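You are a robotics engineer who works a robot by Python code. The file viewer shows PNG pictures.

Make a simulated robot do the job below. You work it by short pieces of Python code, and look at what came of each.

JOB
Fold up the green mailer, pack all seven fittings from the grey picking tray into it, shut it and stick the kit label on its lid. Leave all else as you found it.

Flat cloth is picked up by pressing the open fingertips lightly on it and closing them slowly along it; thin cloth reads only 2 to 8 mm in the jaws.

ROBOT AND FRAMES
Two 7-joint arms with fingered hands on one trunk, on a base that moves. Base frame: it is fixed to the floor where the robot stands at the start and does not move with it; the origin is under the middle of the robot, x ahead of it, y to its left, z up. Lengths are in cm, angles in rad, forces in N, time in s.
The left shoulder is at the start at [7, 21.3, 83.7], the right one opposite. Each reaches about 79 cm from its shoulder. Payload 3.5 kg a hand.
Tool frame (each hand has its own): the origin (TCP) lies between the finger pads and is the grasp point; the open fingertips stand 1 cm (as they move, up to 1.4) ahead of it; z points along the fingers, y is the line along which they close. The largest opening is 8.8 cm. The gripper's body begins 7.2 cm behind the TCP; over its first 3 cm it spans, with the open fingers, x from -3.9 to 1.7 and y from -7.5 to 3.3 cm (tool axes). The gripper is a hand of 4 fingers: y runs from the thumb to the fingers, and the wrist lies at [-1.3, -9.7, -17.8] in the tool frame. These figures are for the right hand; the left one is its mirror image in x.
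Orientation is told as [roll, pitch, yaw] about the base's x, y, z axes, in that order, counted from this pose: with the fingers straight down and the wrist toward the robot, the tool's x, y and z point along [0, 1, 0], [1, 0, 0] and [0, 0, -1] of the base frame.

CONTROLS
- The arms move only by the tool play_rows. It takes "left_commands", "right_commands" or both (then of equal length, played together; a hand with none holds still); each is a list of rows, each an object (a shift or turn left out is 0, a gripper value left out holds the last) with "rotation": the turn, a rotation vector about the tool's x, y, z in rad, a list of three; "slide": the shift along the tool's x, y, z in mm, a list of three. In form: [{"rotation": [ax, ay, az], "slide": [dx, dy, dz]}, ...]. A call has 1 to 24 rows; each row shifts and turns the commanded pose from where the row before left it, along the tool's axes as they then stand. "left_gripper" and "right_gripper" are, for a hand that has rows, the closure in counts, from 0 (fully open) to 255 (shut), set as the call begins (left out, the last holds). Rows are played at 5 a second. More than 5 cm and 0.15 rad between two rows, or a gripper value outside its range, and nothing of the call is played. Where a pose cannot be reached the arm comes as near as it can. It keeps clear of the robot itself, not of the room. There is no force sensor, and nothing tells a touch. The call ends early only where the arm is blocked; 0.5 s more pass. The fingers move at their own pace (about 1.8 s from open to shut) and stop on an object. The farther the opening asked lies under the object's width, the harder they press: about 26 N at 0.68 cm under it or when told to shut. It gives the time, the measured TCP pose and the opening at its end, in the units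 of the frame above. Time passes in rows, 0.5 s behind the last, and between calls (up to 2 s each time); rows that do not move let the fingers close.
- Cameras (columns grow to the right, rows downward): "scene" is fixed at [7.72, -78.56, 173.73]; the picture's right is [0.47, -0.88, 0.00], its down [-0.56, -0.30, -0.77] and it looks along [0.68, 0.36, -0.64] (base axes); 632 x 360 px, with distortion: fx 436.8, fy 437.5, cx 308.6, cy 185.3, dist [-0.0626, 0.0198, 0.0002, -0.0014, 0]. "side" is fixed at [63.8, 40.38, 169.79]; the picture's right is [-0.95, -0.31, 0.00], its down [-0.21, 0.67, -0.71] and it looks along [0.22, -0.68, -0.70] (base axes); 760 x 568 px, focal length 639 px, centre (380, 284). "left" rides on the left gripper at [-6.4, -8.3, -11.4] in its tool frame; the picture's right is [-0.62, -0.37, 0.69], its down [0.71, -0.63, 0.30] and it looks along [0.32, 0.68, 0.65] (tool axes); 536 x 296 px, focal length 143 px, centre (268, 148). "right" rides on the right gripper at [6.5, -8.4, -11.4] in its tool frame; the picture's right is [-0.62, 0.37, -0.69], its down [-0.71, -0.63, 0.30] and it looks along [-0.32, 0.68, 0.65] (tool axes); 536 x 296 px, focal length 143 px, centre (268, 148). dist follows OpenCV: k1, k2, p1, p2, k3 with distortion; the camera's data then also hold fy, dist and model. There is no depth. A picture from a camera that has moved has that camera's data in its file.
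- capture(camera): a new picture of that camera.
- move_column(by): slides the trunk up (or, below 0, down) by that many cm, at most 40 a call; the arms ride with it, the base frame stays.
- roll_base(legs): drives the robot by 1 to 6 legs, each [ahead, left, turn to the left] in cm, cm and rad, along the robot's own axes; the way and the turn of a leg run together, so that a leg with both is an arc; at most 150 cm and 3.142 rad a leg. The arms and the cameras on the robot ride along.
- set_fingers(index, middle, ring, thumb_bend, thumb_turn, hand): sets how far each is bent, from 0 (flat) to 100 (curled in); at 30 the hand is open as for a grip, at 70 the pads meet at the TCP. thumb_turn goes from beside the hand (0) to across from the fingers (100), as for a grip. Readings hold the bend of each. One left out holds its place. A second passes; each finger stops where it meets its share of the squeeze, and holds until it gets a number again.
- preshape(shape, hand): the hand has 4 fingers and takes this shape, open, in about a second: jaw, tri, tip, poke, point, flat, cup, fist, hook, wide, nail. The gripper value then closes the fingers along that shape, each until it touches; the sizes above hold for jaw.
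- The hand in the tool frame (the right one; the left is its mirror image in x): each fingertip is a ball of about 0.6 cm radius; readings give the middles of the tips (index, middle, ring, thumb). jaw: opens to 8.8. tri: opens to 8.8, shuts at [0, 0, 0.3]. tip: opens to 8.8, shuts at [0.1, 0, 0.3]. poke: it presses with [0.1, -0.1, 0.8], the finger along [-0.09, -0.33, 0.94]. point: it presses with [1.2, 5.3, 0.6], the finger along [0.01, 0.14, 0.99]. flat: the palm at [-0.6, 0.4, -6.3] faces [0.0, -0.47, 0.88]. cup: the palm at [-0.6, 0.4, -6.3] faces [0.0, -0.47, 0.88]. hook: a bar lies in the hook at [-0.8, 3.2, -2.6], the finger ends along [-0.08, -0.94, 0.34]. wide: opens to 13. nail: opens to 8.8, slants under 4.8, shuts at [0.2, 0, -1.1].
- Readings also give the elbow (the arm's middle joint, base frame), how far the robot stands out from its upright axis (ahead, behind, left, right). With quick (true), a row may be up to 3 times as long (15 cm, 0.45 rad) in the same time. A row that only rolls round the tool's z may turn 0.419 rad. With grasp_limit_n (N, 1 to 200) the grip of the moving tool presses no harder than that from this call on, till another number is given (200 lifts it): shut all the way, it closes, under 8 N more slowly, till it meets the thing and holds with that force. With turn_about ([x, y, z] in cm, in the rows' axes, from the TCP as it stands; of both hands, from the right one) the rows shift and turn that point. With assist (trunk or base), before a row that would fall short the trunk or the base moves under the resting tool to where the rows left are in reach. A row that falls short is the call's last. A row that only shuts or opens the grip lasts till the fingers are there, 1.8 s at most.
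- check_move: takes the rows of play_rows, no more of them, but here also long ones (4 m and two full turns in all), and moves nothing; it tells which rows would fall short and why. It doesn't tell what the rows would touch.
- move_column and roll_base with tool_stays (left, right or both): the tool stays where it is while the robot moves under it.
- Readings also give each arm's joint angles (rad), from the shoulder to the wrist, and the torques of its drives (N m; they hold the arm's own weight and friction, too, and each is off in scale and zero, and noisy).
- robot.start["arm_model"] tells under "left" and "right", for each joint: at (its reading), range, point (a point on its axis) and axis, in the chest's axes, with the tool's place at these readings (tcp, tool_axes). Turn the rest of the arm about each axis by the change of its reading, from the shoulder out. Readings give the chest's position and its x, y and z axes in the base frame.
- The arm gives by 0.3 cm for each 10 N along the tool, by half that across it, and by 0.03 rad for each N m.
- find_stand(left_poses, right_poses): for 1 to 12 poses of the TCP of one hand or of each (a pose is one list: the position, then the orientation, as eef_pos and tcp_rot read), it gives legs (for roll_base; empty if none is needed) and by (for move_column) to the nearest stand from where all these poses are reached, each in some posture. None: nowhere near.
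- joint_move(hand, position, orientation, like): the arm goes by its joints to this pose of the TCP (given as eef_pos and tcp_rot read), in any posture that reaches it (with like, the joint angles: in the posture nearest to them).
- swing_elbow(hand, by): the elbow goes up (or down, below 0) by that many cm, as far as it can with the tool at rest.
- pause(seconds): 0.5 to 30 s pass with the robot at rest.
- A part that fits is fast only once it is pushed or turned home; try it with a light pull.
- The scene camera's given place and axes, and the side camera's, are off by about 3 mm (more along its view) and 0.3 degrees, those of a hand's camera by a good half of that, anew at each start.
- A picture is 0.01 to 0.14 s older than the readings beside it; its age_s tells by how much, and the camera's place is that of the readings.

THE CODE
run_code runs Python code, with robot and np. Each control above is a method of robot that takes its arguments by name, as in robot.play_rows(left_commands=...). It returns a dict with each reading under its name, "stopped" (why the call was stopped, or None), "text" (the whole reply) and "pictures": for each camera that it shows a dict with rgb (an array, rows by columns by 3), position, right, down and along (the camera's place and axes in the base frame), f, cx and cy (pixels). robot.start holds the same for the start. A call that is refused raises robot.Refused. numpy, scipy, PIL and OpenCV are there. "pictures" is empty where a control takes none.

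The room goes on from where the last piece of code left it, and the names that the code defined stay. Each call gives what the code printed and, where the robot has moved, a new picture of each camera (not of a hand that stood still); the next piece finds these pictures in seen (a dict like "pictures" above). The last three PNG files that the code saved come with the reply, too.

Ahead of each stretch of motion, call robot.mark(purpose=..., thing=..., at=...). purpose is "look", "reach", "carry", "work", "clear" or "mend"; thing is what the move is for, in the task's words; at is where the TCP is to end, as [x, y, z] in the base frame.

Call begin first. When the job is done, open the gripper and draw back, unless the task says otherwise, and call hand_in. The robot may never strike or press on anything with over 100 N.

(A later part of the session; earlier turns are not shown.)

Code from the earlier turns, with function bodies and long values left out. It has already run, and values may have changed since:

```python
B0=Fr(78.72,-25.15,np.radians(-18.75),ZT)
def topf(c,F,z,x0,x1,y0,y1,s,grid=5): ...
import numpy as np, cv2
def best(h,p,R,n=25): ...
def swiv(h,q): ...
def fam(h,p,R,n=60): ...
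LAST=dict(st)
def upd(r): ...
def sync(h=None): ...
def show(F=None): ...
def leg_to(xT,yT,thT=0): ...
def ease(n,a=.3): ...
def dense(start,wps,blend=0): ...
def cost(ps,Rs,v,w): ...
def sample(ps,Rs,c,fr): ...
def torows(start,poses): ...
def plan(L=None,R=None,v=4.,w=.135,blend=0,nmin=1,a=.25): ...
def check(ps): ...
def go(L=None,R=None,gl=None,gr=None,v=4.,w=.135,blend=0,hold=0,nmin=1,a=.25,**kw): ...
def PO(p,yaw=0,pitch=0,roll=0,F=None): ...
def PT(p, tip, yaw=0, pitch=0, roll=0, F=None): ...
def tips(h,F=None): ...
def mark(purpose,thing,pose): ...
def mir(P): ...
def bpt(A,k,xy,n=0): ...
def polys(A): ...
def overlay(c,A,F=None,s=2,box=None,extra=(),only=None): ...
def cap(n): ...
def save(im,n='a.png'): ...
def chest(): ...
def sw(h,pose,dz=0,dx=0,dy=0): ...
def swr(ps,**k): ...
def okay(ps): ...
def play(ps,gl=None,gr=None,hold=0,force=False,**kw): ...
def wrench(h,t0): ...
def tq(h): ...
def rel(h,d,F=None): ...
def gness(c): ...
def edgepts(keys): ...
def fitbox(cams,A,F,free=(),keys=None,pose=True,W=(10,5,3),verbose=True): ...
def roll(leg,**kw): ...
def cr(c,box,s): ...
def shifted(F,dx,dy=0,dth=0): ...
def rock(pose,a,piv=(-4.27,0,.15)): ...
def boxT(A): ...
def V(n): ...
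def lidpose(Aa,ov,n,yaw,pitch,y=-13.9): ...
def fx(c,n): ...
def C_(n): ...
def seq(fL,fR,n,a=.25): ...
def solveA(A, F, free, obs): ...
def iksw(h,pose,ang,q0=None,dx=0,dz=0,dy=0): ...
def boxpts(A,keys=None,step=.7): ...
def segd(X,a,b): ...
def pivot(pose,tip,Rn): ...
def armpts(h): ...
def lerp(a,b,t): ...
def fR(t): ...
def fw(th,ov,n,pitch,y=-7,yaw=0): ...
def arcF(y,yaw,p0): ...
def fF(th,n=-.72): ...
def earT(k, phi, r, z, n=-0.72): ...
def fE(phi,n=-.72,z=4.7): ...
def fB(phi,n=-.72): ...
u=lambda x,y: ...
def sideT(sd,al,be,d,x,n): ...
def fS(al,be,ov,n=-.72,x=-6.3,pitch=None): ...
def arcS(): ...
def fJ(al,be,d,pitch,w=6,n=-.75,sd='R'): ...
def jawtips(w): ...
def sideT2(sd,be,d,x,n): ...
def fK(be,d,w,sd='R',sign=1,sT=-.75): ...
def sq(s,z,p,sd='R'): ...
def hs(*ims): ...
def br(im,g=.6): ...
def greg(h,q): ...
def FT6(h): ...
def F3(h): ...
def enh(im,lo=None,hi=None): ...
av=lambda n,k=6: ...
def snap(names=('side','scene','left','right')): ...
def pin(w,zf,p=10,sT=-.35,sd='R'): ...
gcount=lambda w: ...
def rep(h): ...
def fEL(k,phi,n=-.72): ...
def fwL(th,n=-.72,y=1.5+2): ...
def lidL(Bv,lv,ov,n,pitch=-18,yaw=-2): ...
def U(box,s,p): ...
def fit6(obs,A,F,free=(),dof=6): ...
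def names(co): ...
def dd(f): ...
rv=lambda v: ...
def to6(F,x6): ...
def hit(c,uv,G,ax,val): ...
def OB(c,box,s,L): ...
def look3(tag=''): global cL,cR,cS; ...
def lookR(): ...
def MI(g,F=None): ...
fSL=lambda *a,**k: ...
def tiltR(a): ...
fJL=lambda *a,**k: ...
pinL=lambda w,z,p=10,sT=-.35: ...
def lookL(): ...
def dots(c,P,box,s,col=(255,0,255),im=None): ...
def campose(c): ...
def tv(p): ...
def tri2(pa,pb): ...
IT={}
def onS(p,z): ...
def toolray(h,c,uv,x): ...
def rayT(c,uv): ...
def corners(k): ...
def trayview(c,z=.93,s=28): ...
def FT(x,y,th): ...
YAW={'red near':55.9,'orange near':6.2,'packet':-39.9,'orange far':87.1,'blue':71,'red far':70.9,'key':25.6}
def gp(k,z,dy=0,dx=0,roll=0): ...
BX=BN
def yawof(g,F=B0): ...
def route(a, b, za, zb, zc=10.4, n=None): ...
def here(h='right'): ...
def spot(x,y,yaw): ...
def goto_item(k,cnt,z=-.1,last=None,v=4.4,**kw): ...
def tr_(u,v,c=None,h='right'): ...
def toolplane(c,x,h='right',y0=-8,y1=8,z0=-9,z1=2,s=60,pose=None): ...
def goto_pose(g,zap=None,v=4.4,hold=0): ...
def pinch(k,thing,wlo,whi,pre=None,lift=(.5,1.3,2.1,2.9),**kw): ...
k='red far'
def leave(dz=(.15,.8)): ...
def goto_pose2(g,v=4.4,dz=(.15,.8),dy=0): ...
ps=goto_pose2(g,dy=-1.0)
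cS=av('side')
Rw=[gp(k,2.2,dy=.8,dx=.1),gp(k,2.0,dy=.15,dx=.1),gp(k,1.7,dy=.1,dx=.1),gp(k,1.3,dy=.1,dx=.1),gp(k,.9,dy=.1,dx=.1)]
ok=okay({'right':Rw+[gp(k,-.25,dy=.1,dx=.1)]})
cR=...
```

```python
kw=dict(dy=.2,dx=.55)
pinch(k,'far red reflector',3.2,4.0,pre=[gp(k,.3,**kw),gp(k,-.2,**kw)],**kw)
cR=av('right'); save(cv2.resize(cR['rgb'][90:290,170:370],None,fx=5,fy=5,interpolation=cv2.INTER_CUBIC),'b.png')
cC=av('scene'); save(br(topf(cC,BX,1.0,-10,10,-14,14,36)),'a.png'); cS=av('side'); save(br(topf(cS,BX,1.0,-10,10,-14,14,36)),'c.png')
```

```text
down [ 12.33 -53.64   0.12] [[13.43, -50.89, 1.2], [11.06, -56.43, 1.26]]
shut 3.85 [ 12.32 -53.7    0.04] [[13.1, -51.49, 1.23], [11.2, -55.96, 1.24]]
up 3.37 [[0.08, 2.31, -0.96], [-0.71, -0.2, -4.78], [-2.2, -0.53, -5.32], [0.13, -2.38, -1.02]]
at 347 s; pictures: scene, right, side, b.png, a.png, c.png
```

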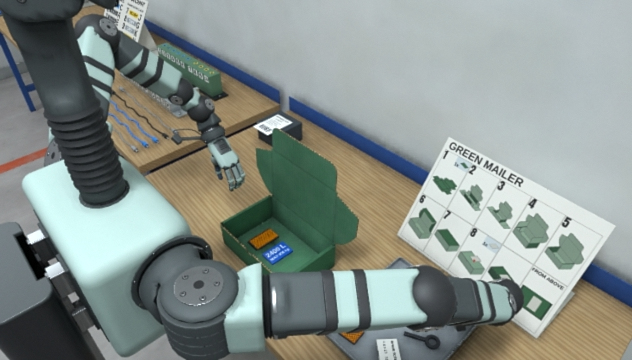

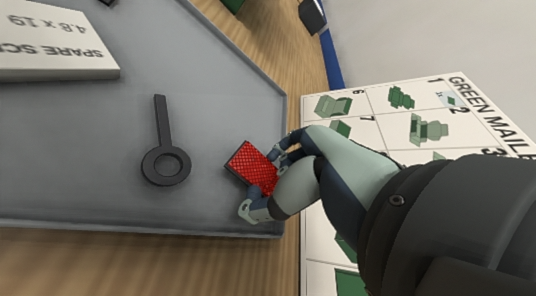

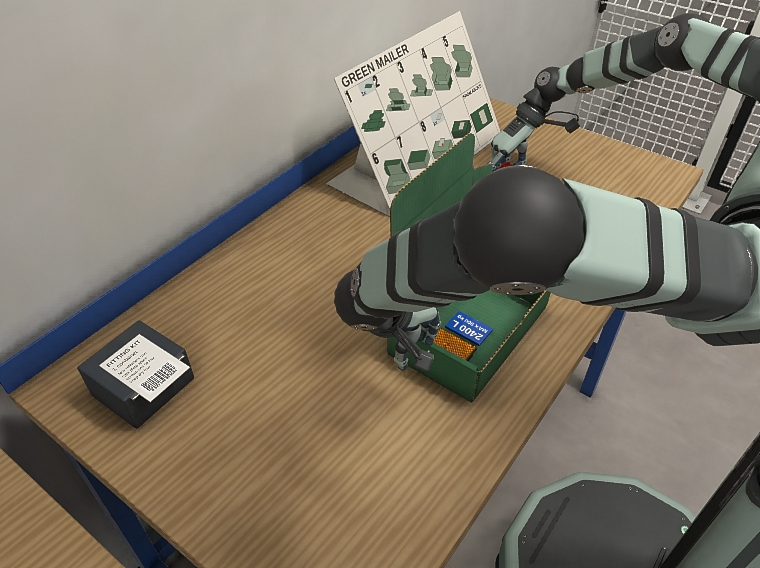

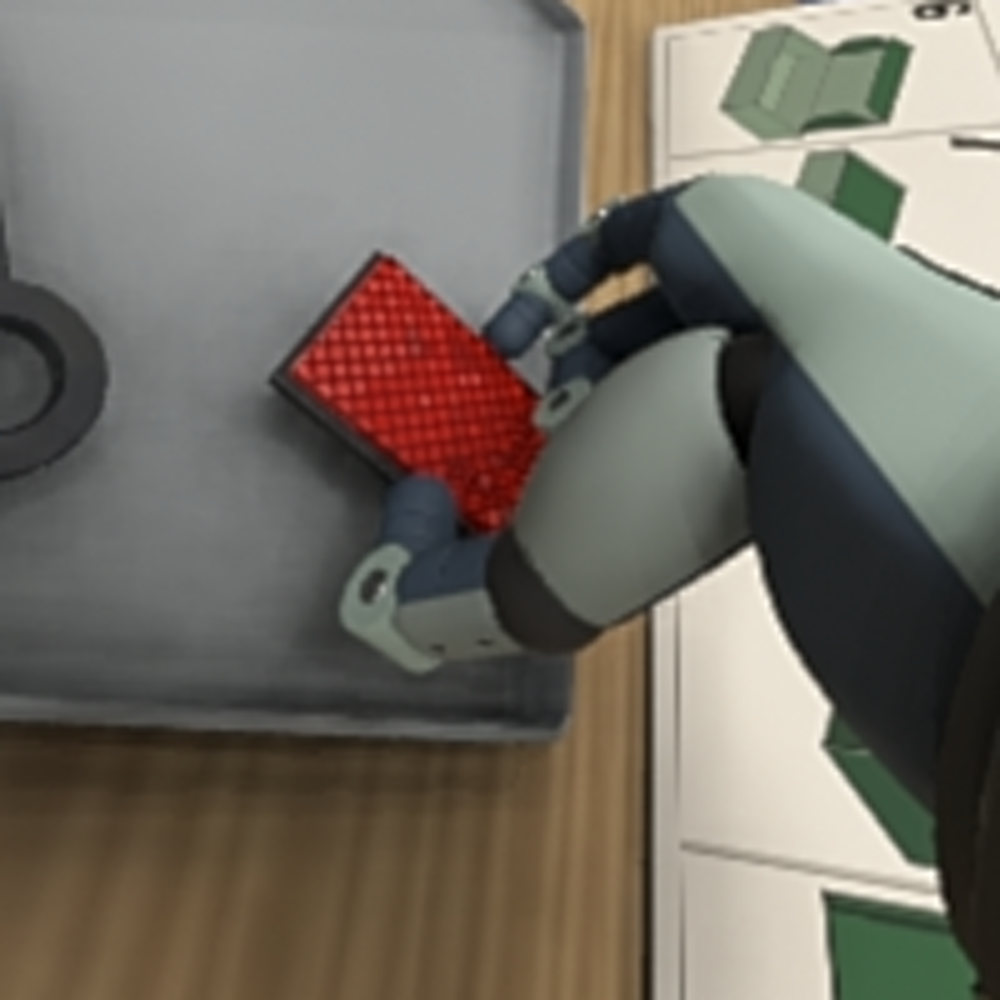

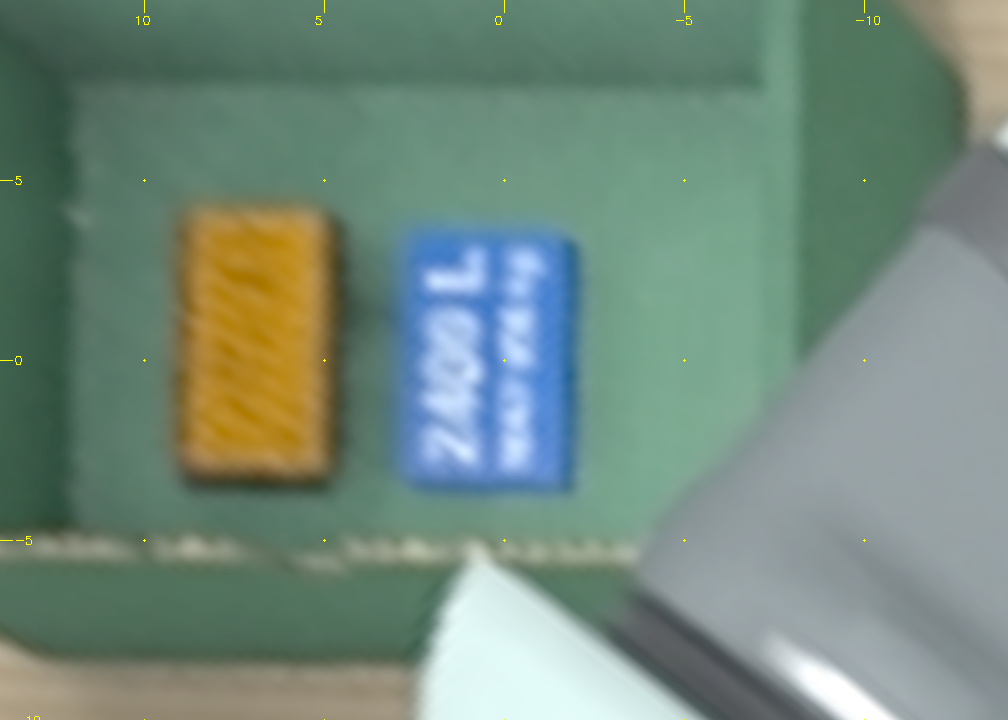

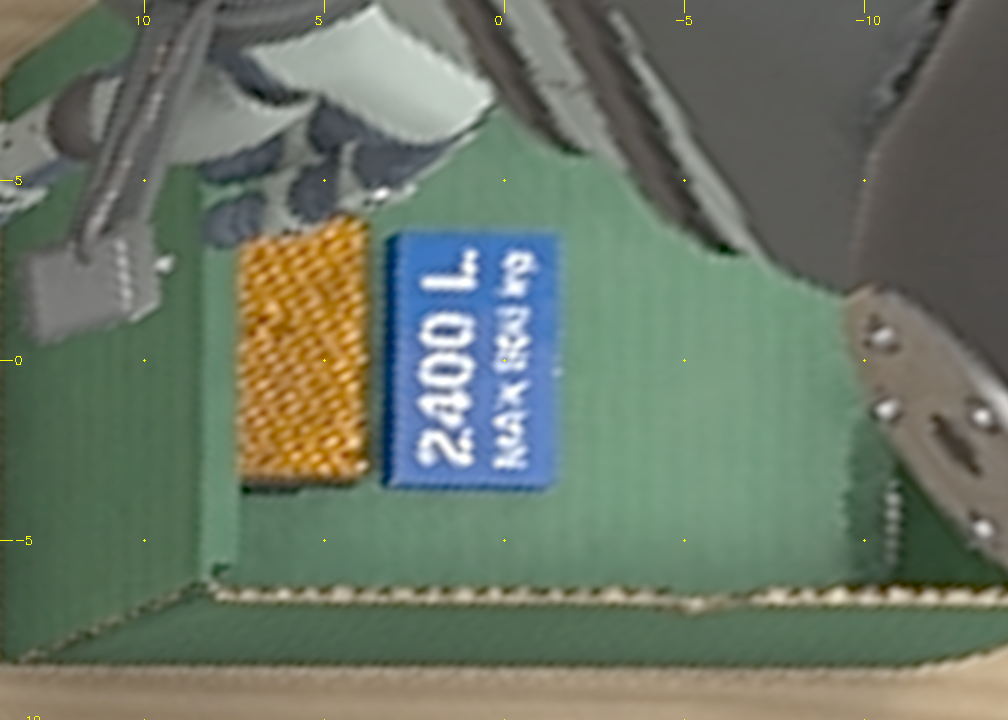

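```python
a,za=here()
Rw=route(a,spot(.1,-.5,90),za,1.9)+[PO((.1,-.5,.7),90,0,0,BX)]
ps=plan(None,Rw,v=3.6,blend=3)
print(len(ps['right']))
mark('carry','far red reflector',ps['right'][-1])
play(ps)
show(BX)
cR=av('right'); save(cv2.resize(cR['rgb'][60:296,120:420],None,fx=4,fy=4,interpolation=cv2.INTER_CUBIC),'b.png')
cC=av('scene'); save(trayview(cC,.97),'a.png')
```

```text
20
l [-0.95 19.94 14.07] rpy [  0.3   0.1 -89.8] w 4.42  err [ 0.05 -0.06  0.07] [ 0.1 -0.3  0.2] q [ 2.43  0.81  0.01  1.92  0.02 -0.66 -2.07]
r [ 0.14 -0.57  0.76] rpy [ 0.   0.  90.1] w 3.38  err [ 0.04 -0.07  0.06] [0.  0.  0.1] q [ 1.7  -0.03  0.58  1.55 -0.07 -0.1  -1.48]
 base [-45.2  -19.35] -0.5 chest 41.0 stopped None t 350.8
at 351 s; pictures: scene, right, side, b.png, a.png
```

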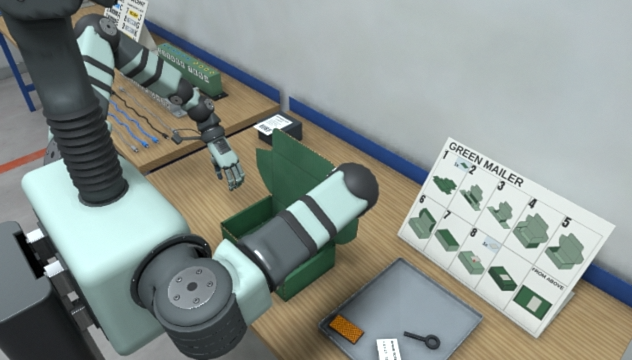

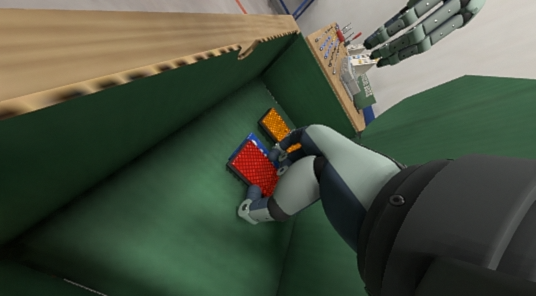

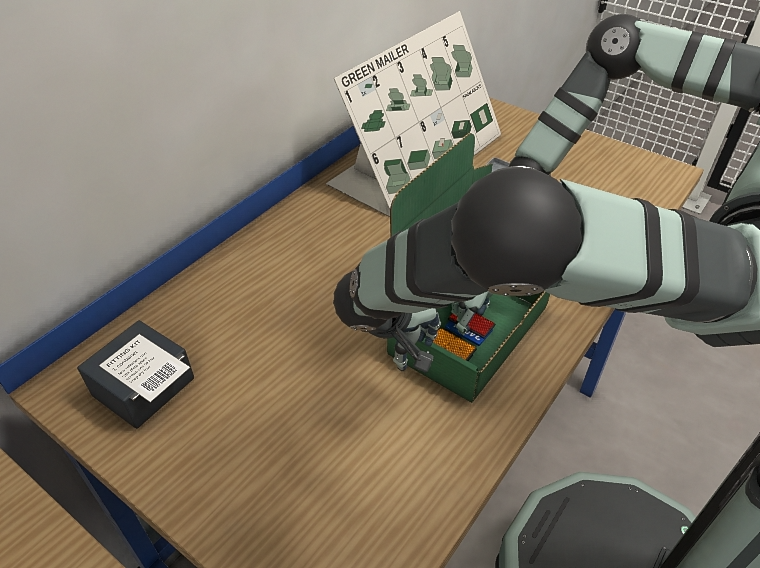

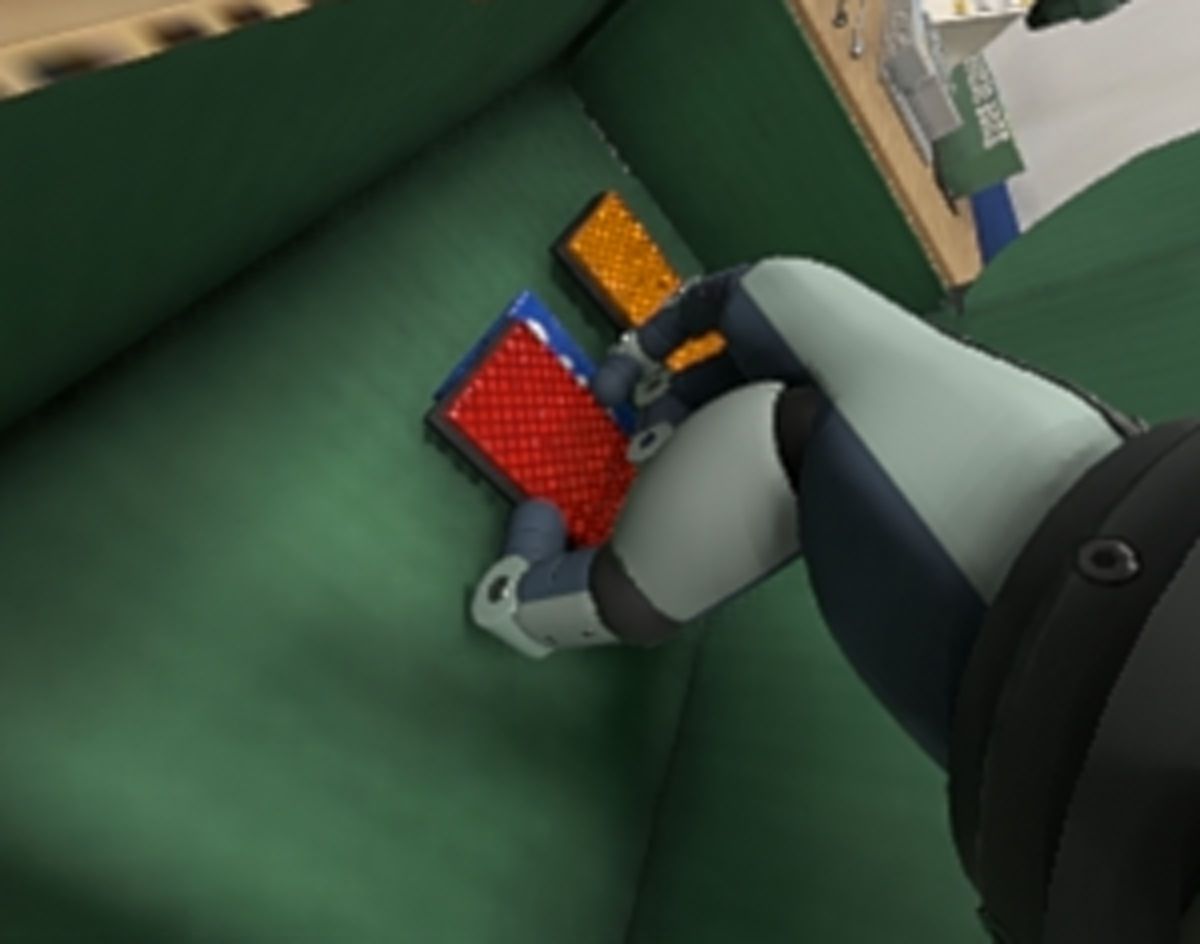

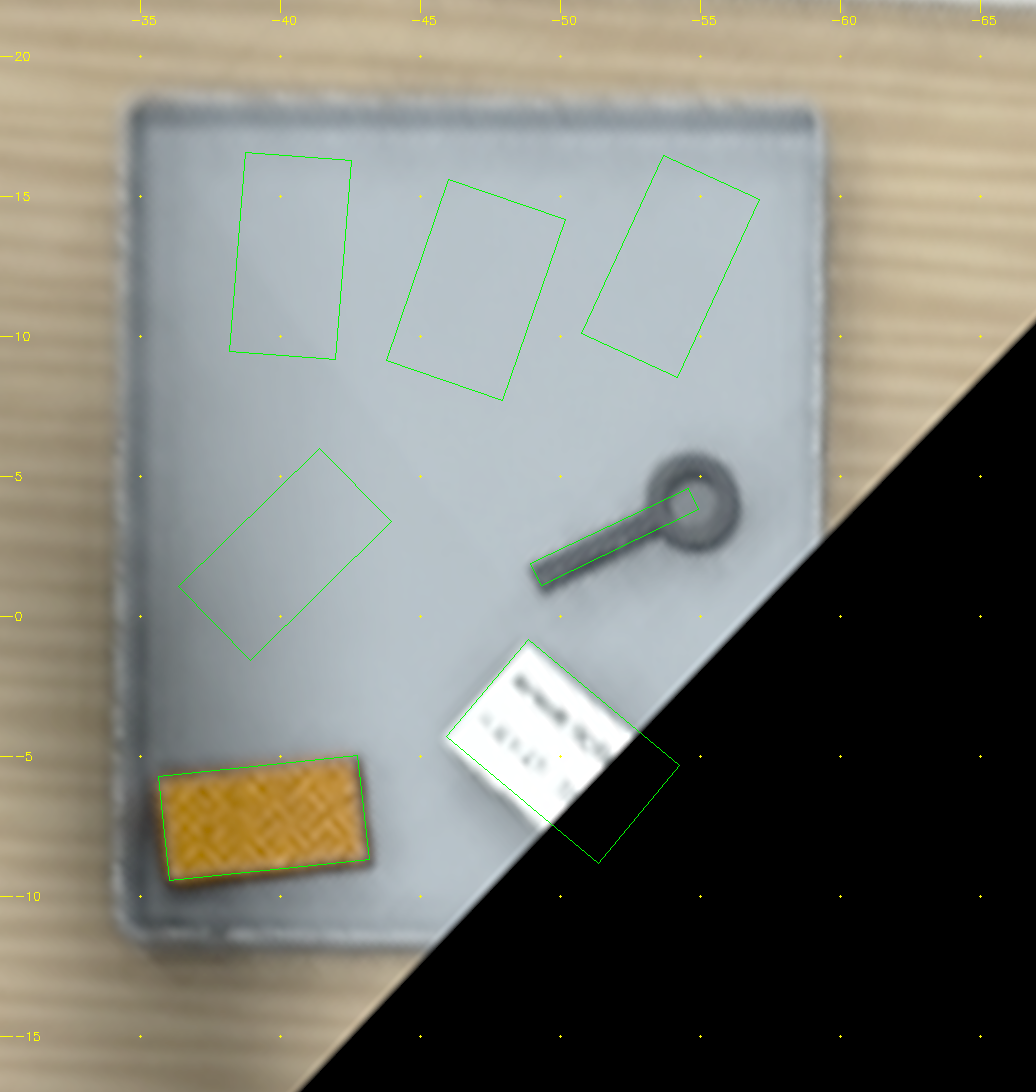

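```python
k='orange near'
g=gp(k,3.2,dy=2.1,dx=0)
ps=goto_pose2(g,dz=(.08,.6,1.7))
for p in ps['right']: print(np.round(B0.l(p[0]),2), round(yawof(p),1))
ok=okay(ps); print(ok)
if ok[0]:
    mark('reach','near orange reflector',gp(k,1.3,dy=2.1))
    play(ps,gr=0)
    show(B0); print(LAST['right_fingertips']); print(np.round(tips('right',B0),2))
    cR=av('right'); save(trayview(cR,.97),'a.png'); cS=av('side'); save(br(topf(cS,BX,1.4,-10,10,-14,14,30)),'c.png')
```

```text
[ -3.9  -12.5    0.78] 90.0
[ -3.9 -12.5   1.3] 90.0
[ -3.9 -12.5   2.4] 90.0
[ -3.9  -12.5    3.43] 90.0
[ -3.9  -12.79   5.49] 90.0
[ -3.9  -14.27   8.23] 87.9
[ -3.9  -17.67  10.33] 83.0
[ -3.9  -21.87  10.4 ] 75.8
[ -3.9  -26.08  10.4 ] 68.7
[ -3.9  -30.29  10.4 ] 61.5
[ -3.98 -33.41  10.09] 54.2
[ -4.16 -34.53   9.34] 46.8
[ -4.35 -35.48   8.53] 39.4
[ -4.55 -36.44   7.72] 32.0
[ -4.74 -37.39   6.91] 24.6
[ -4.93 -38.29   5.92] 17.2
[ -5.05 -38.8    4.71] 11.7
[ -5.12 -39.07   3.71] 8.0
[ -5.15 -39.21   3.2 ] 6.2
(True, 'every row is in reach')
l [-4.96  7.88 14.08] rpy [  0.3   0.1 -89.7] w 4.42  err [ 0.04 -0.12  0.08] [ 0.1 -0.3  0.3] q [ 2.43  0.81  0.01  1.91  0.02 -0.67 -2.07]
r [ -5.09 -39.41   2.97] rpy [-0.1  0.1  6.3] w 8.29  err [ 0.06 -0.2  -0.23] [-0.1  0.   0.1] q [ 1.89  0.59  0.36  2.23  0.18  0.88 -0.61]
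 base [-45.2  -19.35] -0.5 chest 40.8 stopped None t 360.4
[[0.15, 4.94, 0.17], [-0.67, -0.22, -3.99], [-2.11, -0.58, -4.72], [0.01, -5.01, 0.11]]
[[ -0.2  -38.72   2.79]
 [ -5.24 -40.09   6.96]
 [ -5.44 -41.56   7.69]
 [-10.07 -39.94   2.86]]
at 360 s; pictures: scene, right, side, a.png, c.png
```

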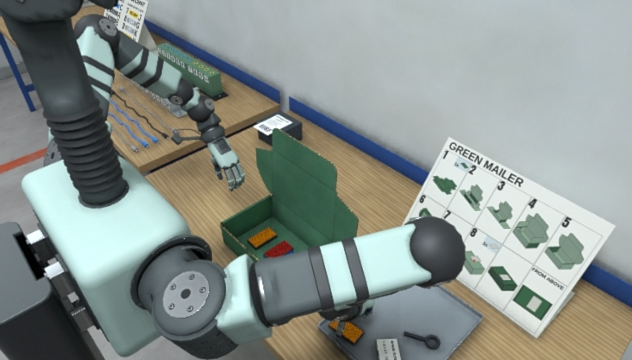

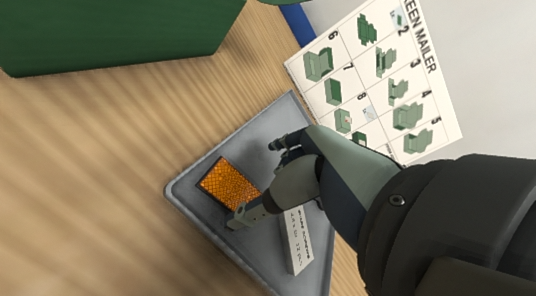

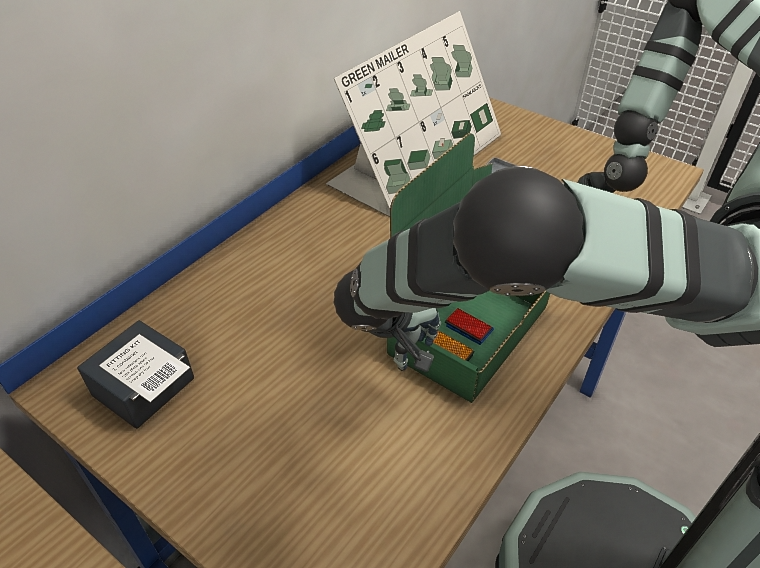

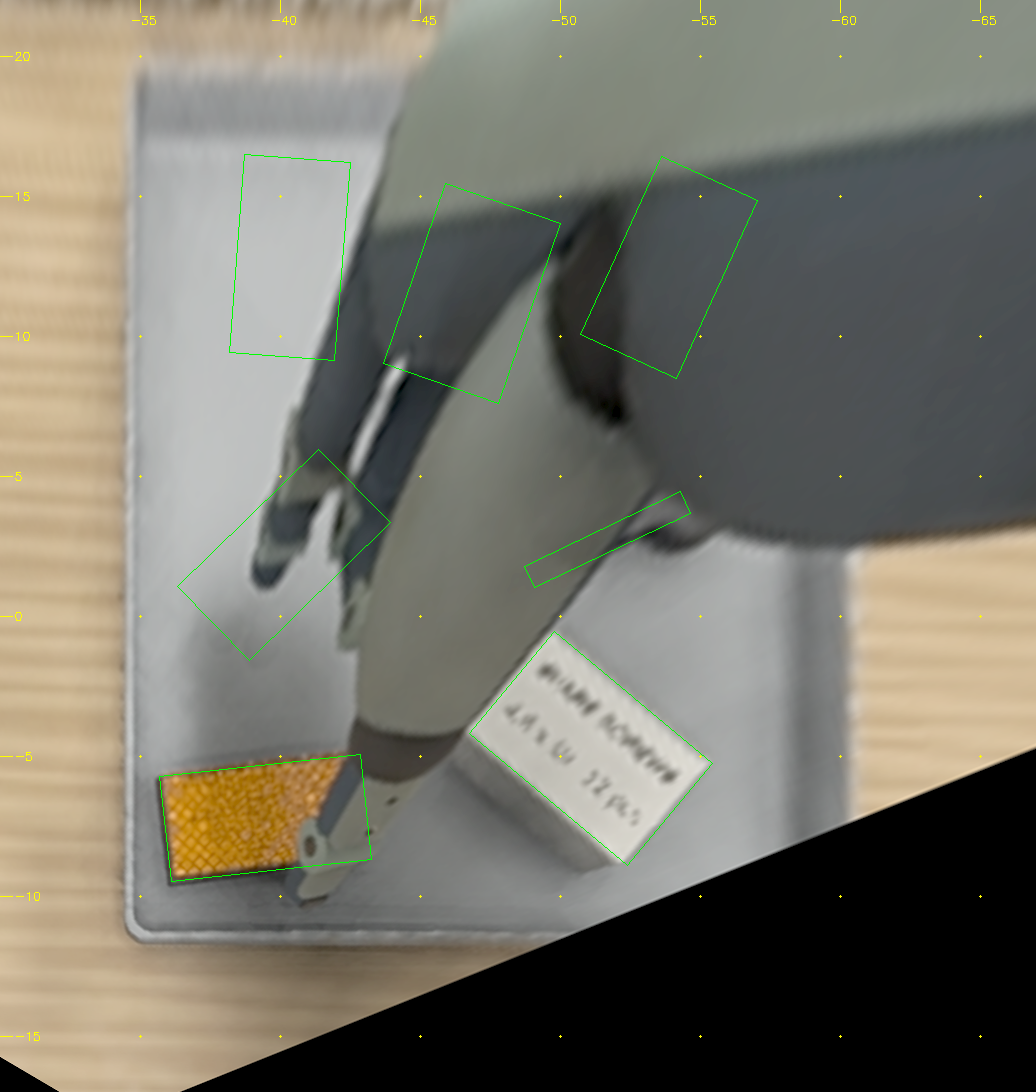

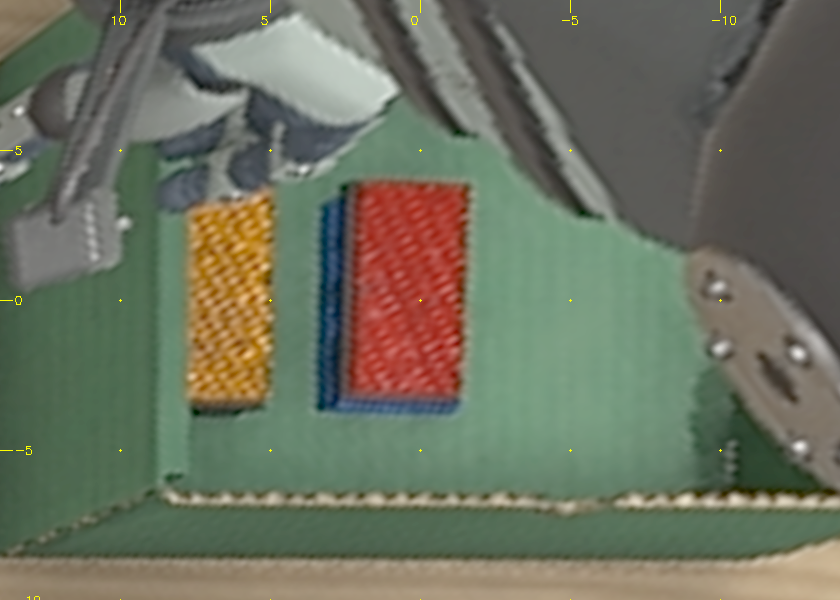

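```python
Rw=[gp(k,2.3,dy=2.0,dx=.2),gp(k,1.6,dy=2.0,dx=.2),gp(k,1.33,dy=2.05,dx=.2),gp(k,1.3,dy=2.7,dx=.15),gp(k,1.3,dy=3.4,dx=.1),gp(k,1.3,dy=4.0,dx=0),gp(k,1.35,dy=4.0,dx=0),gp(k,2.3,dy=2.9,dx=0)]
mark('work','near orange reflector',Rw[-2])
play({'right':Rw})
show(B0); print(np.round(tips('right',B0),2))
cR=av('right'); save(trayview(cR,1.0),'a.png')
```

```text
l [-4.96  7.88 14.08] rpy [  0.3   0.1 -89.7] w 4.42  err [ 0.04 -0.12  0.08] [ 0.1 -0.3  0.3] q [ 2.43  0.81  0.01  1.91  0.02 -0.67 -2.07]
r [ -4.42 -39.19   2.14] rpy [ 0.  -0.1  6.3] w 8.29  err [-0.06 -0.07 -0.16] [ 0.  -0.1  0.1] q [ 1.86  0.57  0.37  2.19  0.17  0.87 -0.61]
 base [-45.2  -19.35] -0.5 chest 40.8 stopped None t 362.6
[[  0.48 -38.5    1.97]
 [ -4.57 -39.88   6.13]
 [ -4.77 -41.35   6.86]
 [ -9.44 -39.8    2.05]]
at 363 s; pictures: scene, right, side, a.png
```

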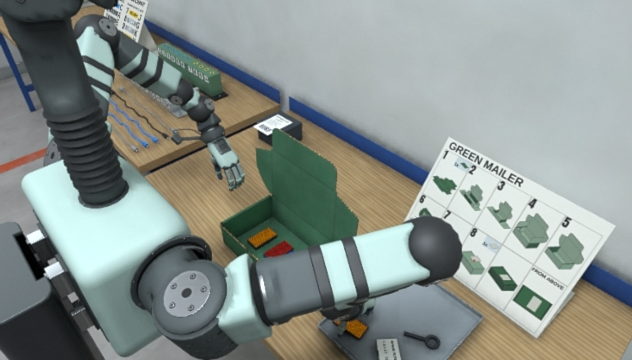

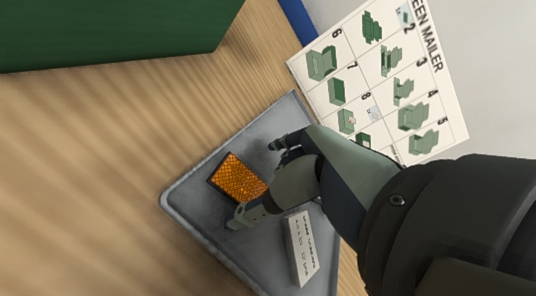

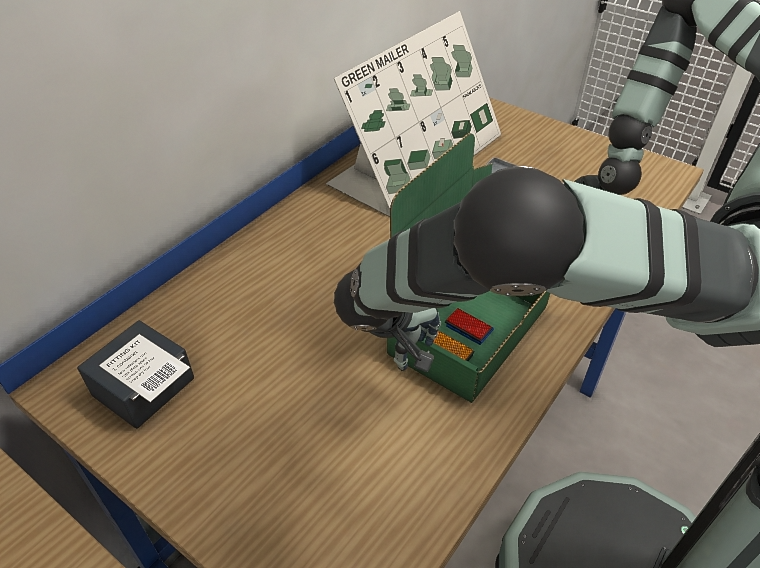

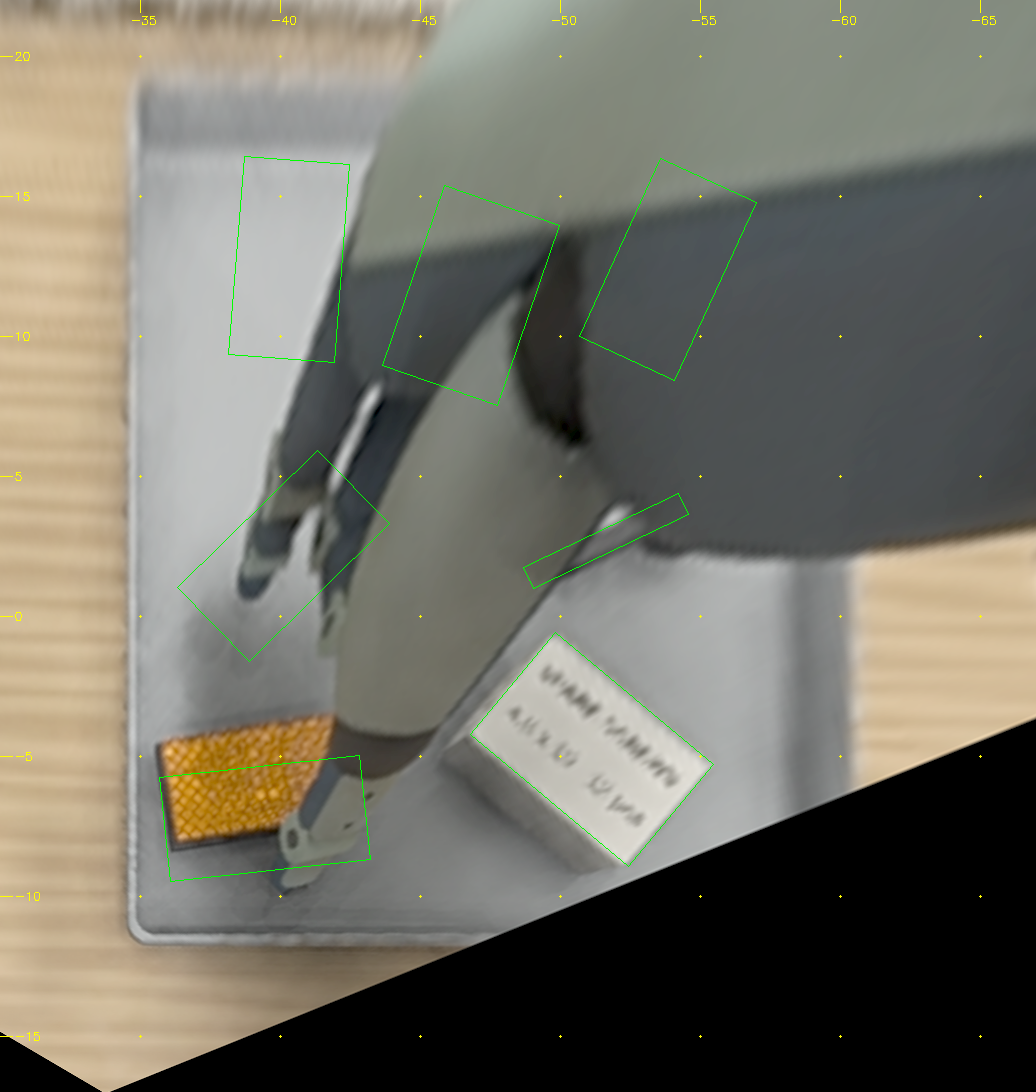

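```python
IT[k]['c']=np.array([-5.78,-39.40,1.0]); IT[k]['ang']=-81; YAW[k]=9
Rw=[gp(k,2.3,dy=.7),gp(k,2.1,dy=.1),gp(k,1.7),gp(k,1.3),gp(k,.9)]
mark('reach','near orange reflector',gp(k,-.2))
play({'right':Rw},gr=118)
show(B0); print(LAST['right_fingertips']); print(np.round(tips('right',B0),2))
cR=av('right'); save(trayview(cR,1.0),'a.png')
```

```text
l [-5.05  7.9  13.99] rpy [  0.3   0.2 -89.7] w 4.42  err [-0.05 -0.1  -0.01] [ 0.2 -0.3  0.3] q [ 2.43  0.81  0.01  1.92  0.02 -0.67 -2.07]
r [ -5.65 -39.67   0.89] rpy [-0.1  0.2  9.1] w 4.27  err [ 0.13 -0.27 -0.01] [-0.1  0.2  0.1] q [ 1.81  0.61  0.32  2.19  0.01  0.88 -0.8 ]
 base [-45.2  -19.35] -0.5 chest 40.7 stopped None t 364.0
[[-0.02, 2.82, -0.99], [-0.77, -0.29, -4.12], [-2.11, -0.55, -4.81], [0.04, -2.87, -1.07]]
[[ -2.86 -39.24   1.87]
 [ -5.8  -40.47   5.01]
 [ -5.85 -41.83   5.7 ]
 [ -8.49 -40.08   1.97]]
at 364 s; pictures: scene, right, side, a.png
```

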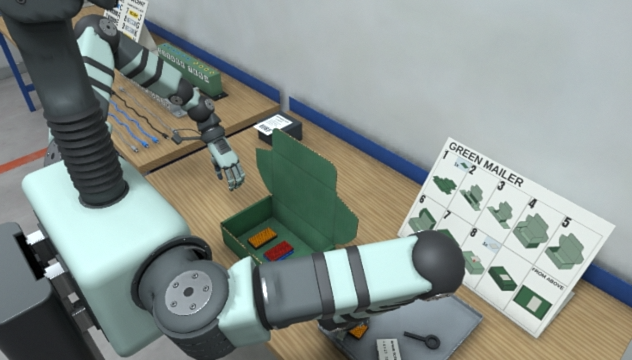

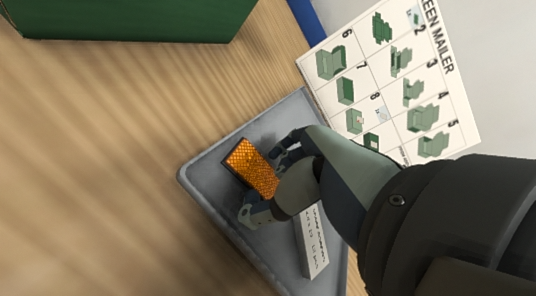

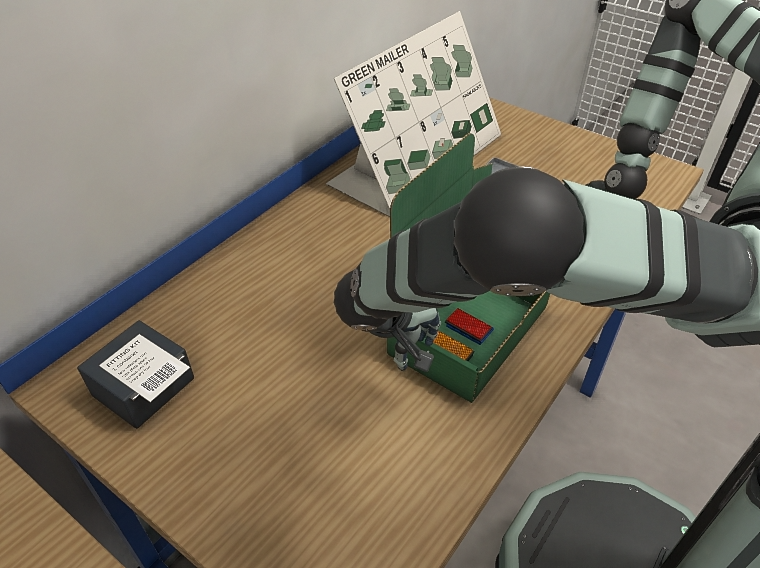

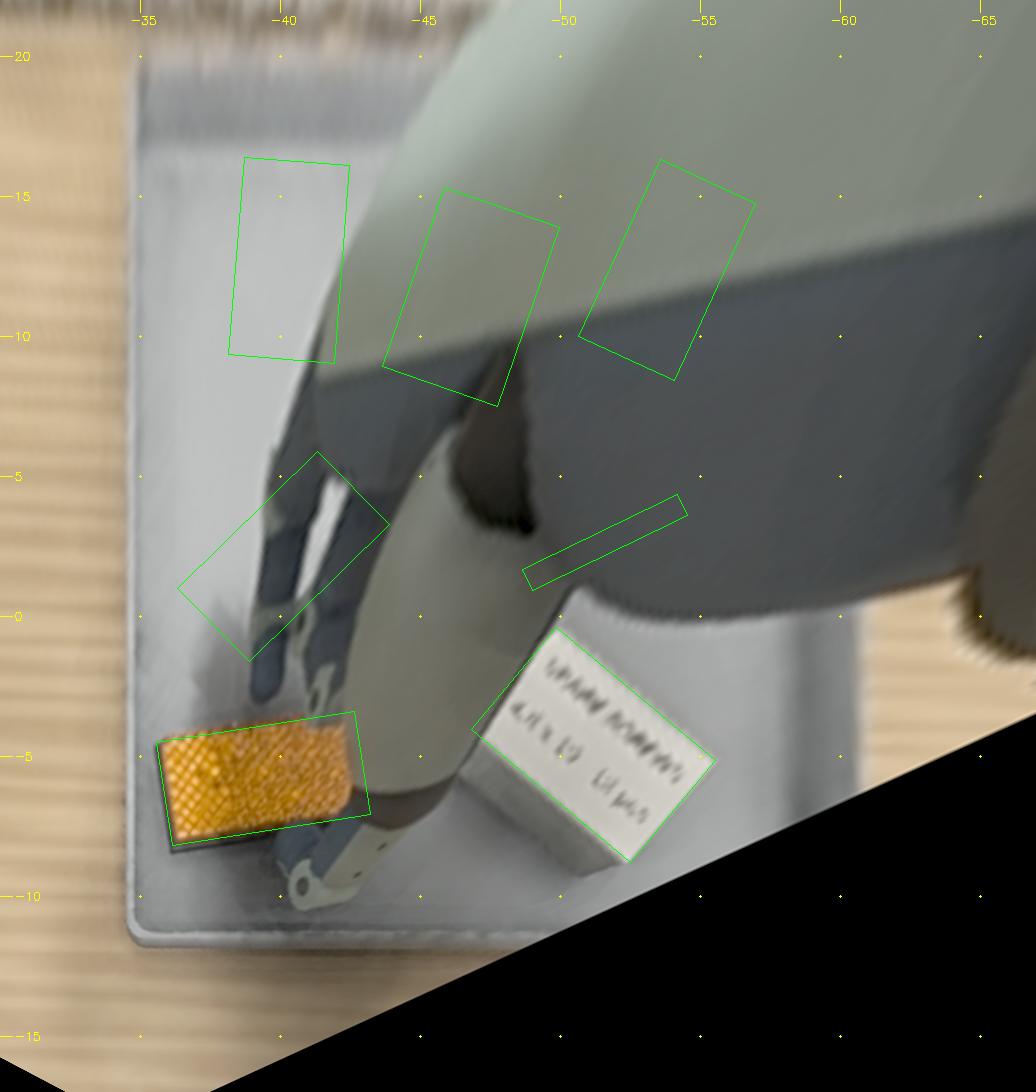

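```python
kw=dict(dy=0,dx=.2)
pinch(k,'near orange reflector',3.2,4.0,pre=[gp(k,.3,**kw),gp(k,-.2,**kw)],**kw)
cR=av('right'); save(cv2.resize(cR['rgb'][90:290,170:370],None,fx=5,fy=5,interpolation=cv2.INTER_CUBIC),'b.png')
```

```text
down [ -5.67 -39.41   0.17] [[-2.77, -38.92, 1.31], [-8.63, -39.82, 1.3]]
shut 3.83 [ -5.61 -39.33  -0.05] [[-3.24, -38.88, 1.01], [-8.02, -39.63, 1.07]]
up 3.28 [[0.06, 2.17, -0.97], [-0.68, -0.24, -4.69], [-2.03, -0.5, -5.31], [0.11, -2.48, -1.08]]
at 367 s; pictures: scene, right, side, b.png
```

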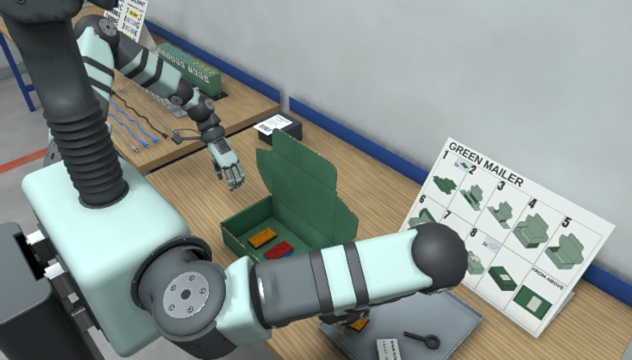

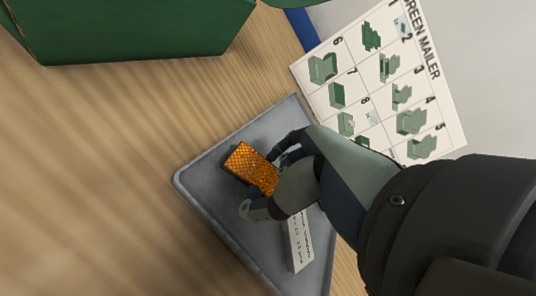

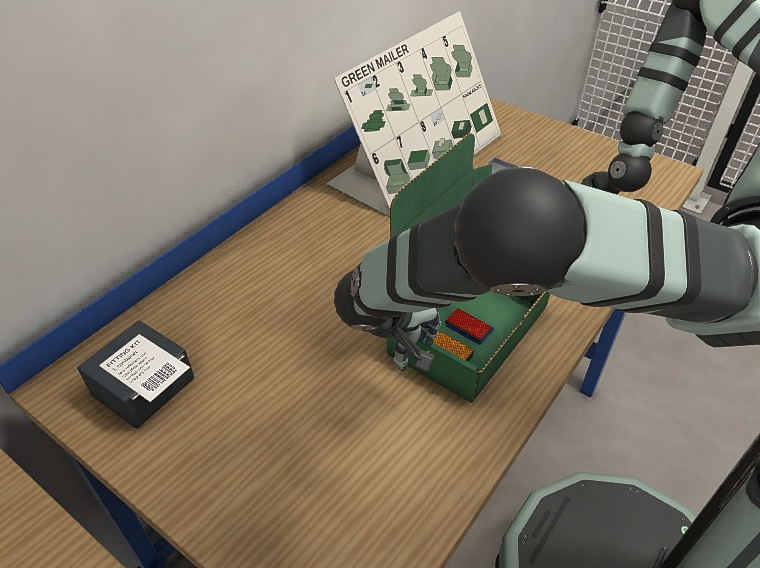

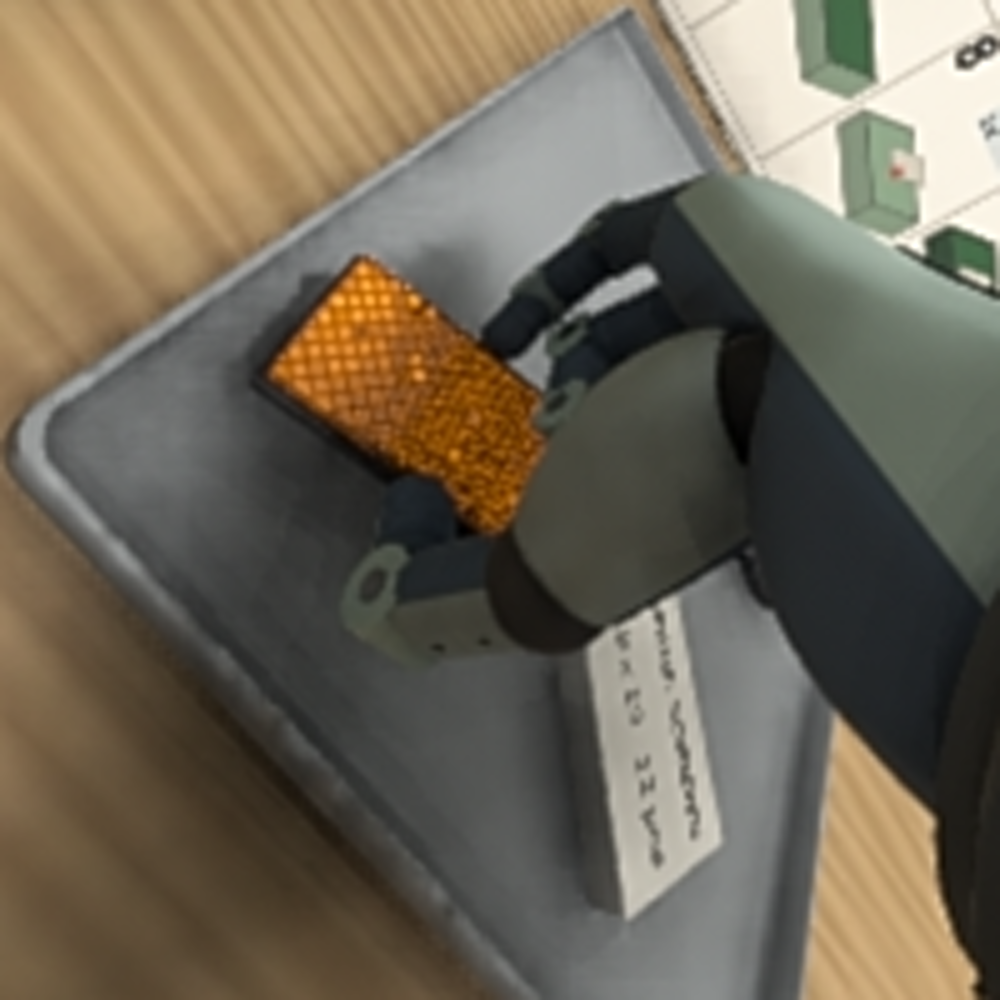

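```python
a,za=here()
Rw=route(a,spot(1.0,-6.0,0),za,1.4)+[PO((1.0,-6.0,.25),0,0,0,BX)]
ps=plan(None,Rw,v=3.4,blend=2.5)
for p in ps['right']: print(np.round(BX.l(p[0]),2), round(yawof(p),1))
mark('carry','near orange reflector',ps['right'][-1])
play(ps)
show(BX)
cR=av('right'); save(cv2.resize(cR['rgb'][0:296,100:420],None,fx=3.5,fy=3.5,interpolation=cv2.INTER_CUBIC),'b.png')
```

```text
[ -1.71 -27.     3.74] 8.7
[ -1.42 -26.34   5.43] 8.1
[ -0.73 -24.63   7.55] 6.4
[  0.16 -22.26   9.45] 4.5
[  0.63 -19.3   10.38] 3.1
[  0.7  -16.13  10.4 ] 2.3
[  0.76 -12.95  10.4 ] 1.5
[ 0.83 -9.79 10.23] 0.7
[ 0.94 -7.07  8.73] 0.1
[ 1.   -6.01  5.79] -0.0
[ 1.   -6.    2.96] -0.0
[ 1.   -6.    1.12] -0.0
[ 1.   -6.    0.25] -0.0
l [-1.06 19.94 14.1 ] rpy [  0.3  -0.1 -89.7] w 4.42  err [-0.06 -0.06  0.1 ] [-0.1 -0.3  0.3] q [ 2.42  0.81  0.01  1.91  0.02 -0.66 -2.07]
r [ 0.99 -6.05  0.42] rpy [-0.1  0.   0.1] w 3.23  err [-0.01 -0.05  0.17] [-0.1 -0.   0.1] q [ 1.66 -0.22  0.78  1.75  1.01  0.65  0.42]
 base [-45.2  -19.35] -0.5 chest 41.2 stopped None t 369.9
at 370 s; pictures: scene, right, side, b.png
```

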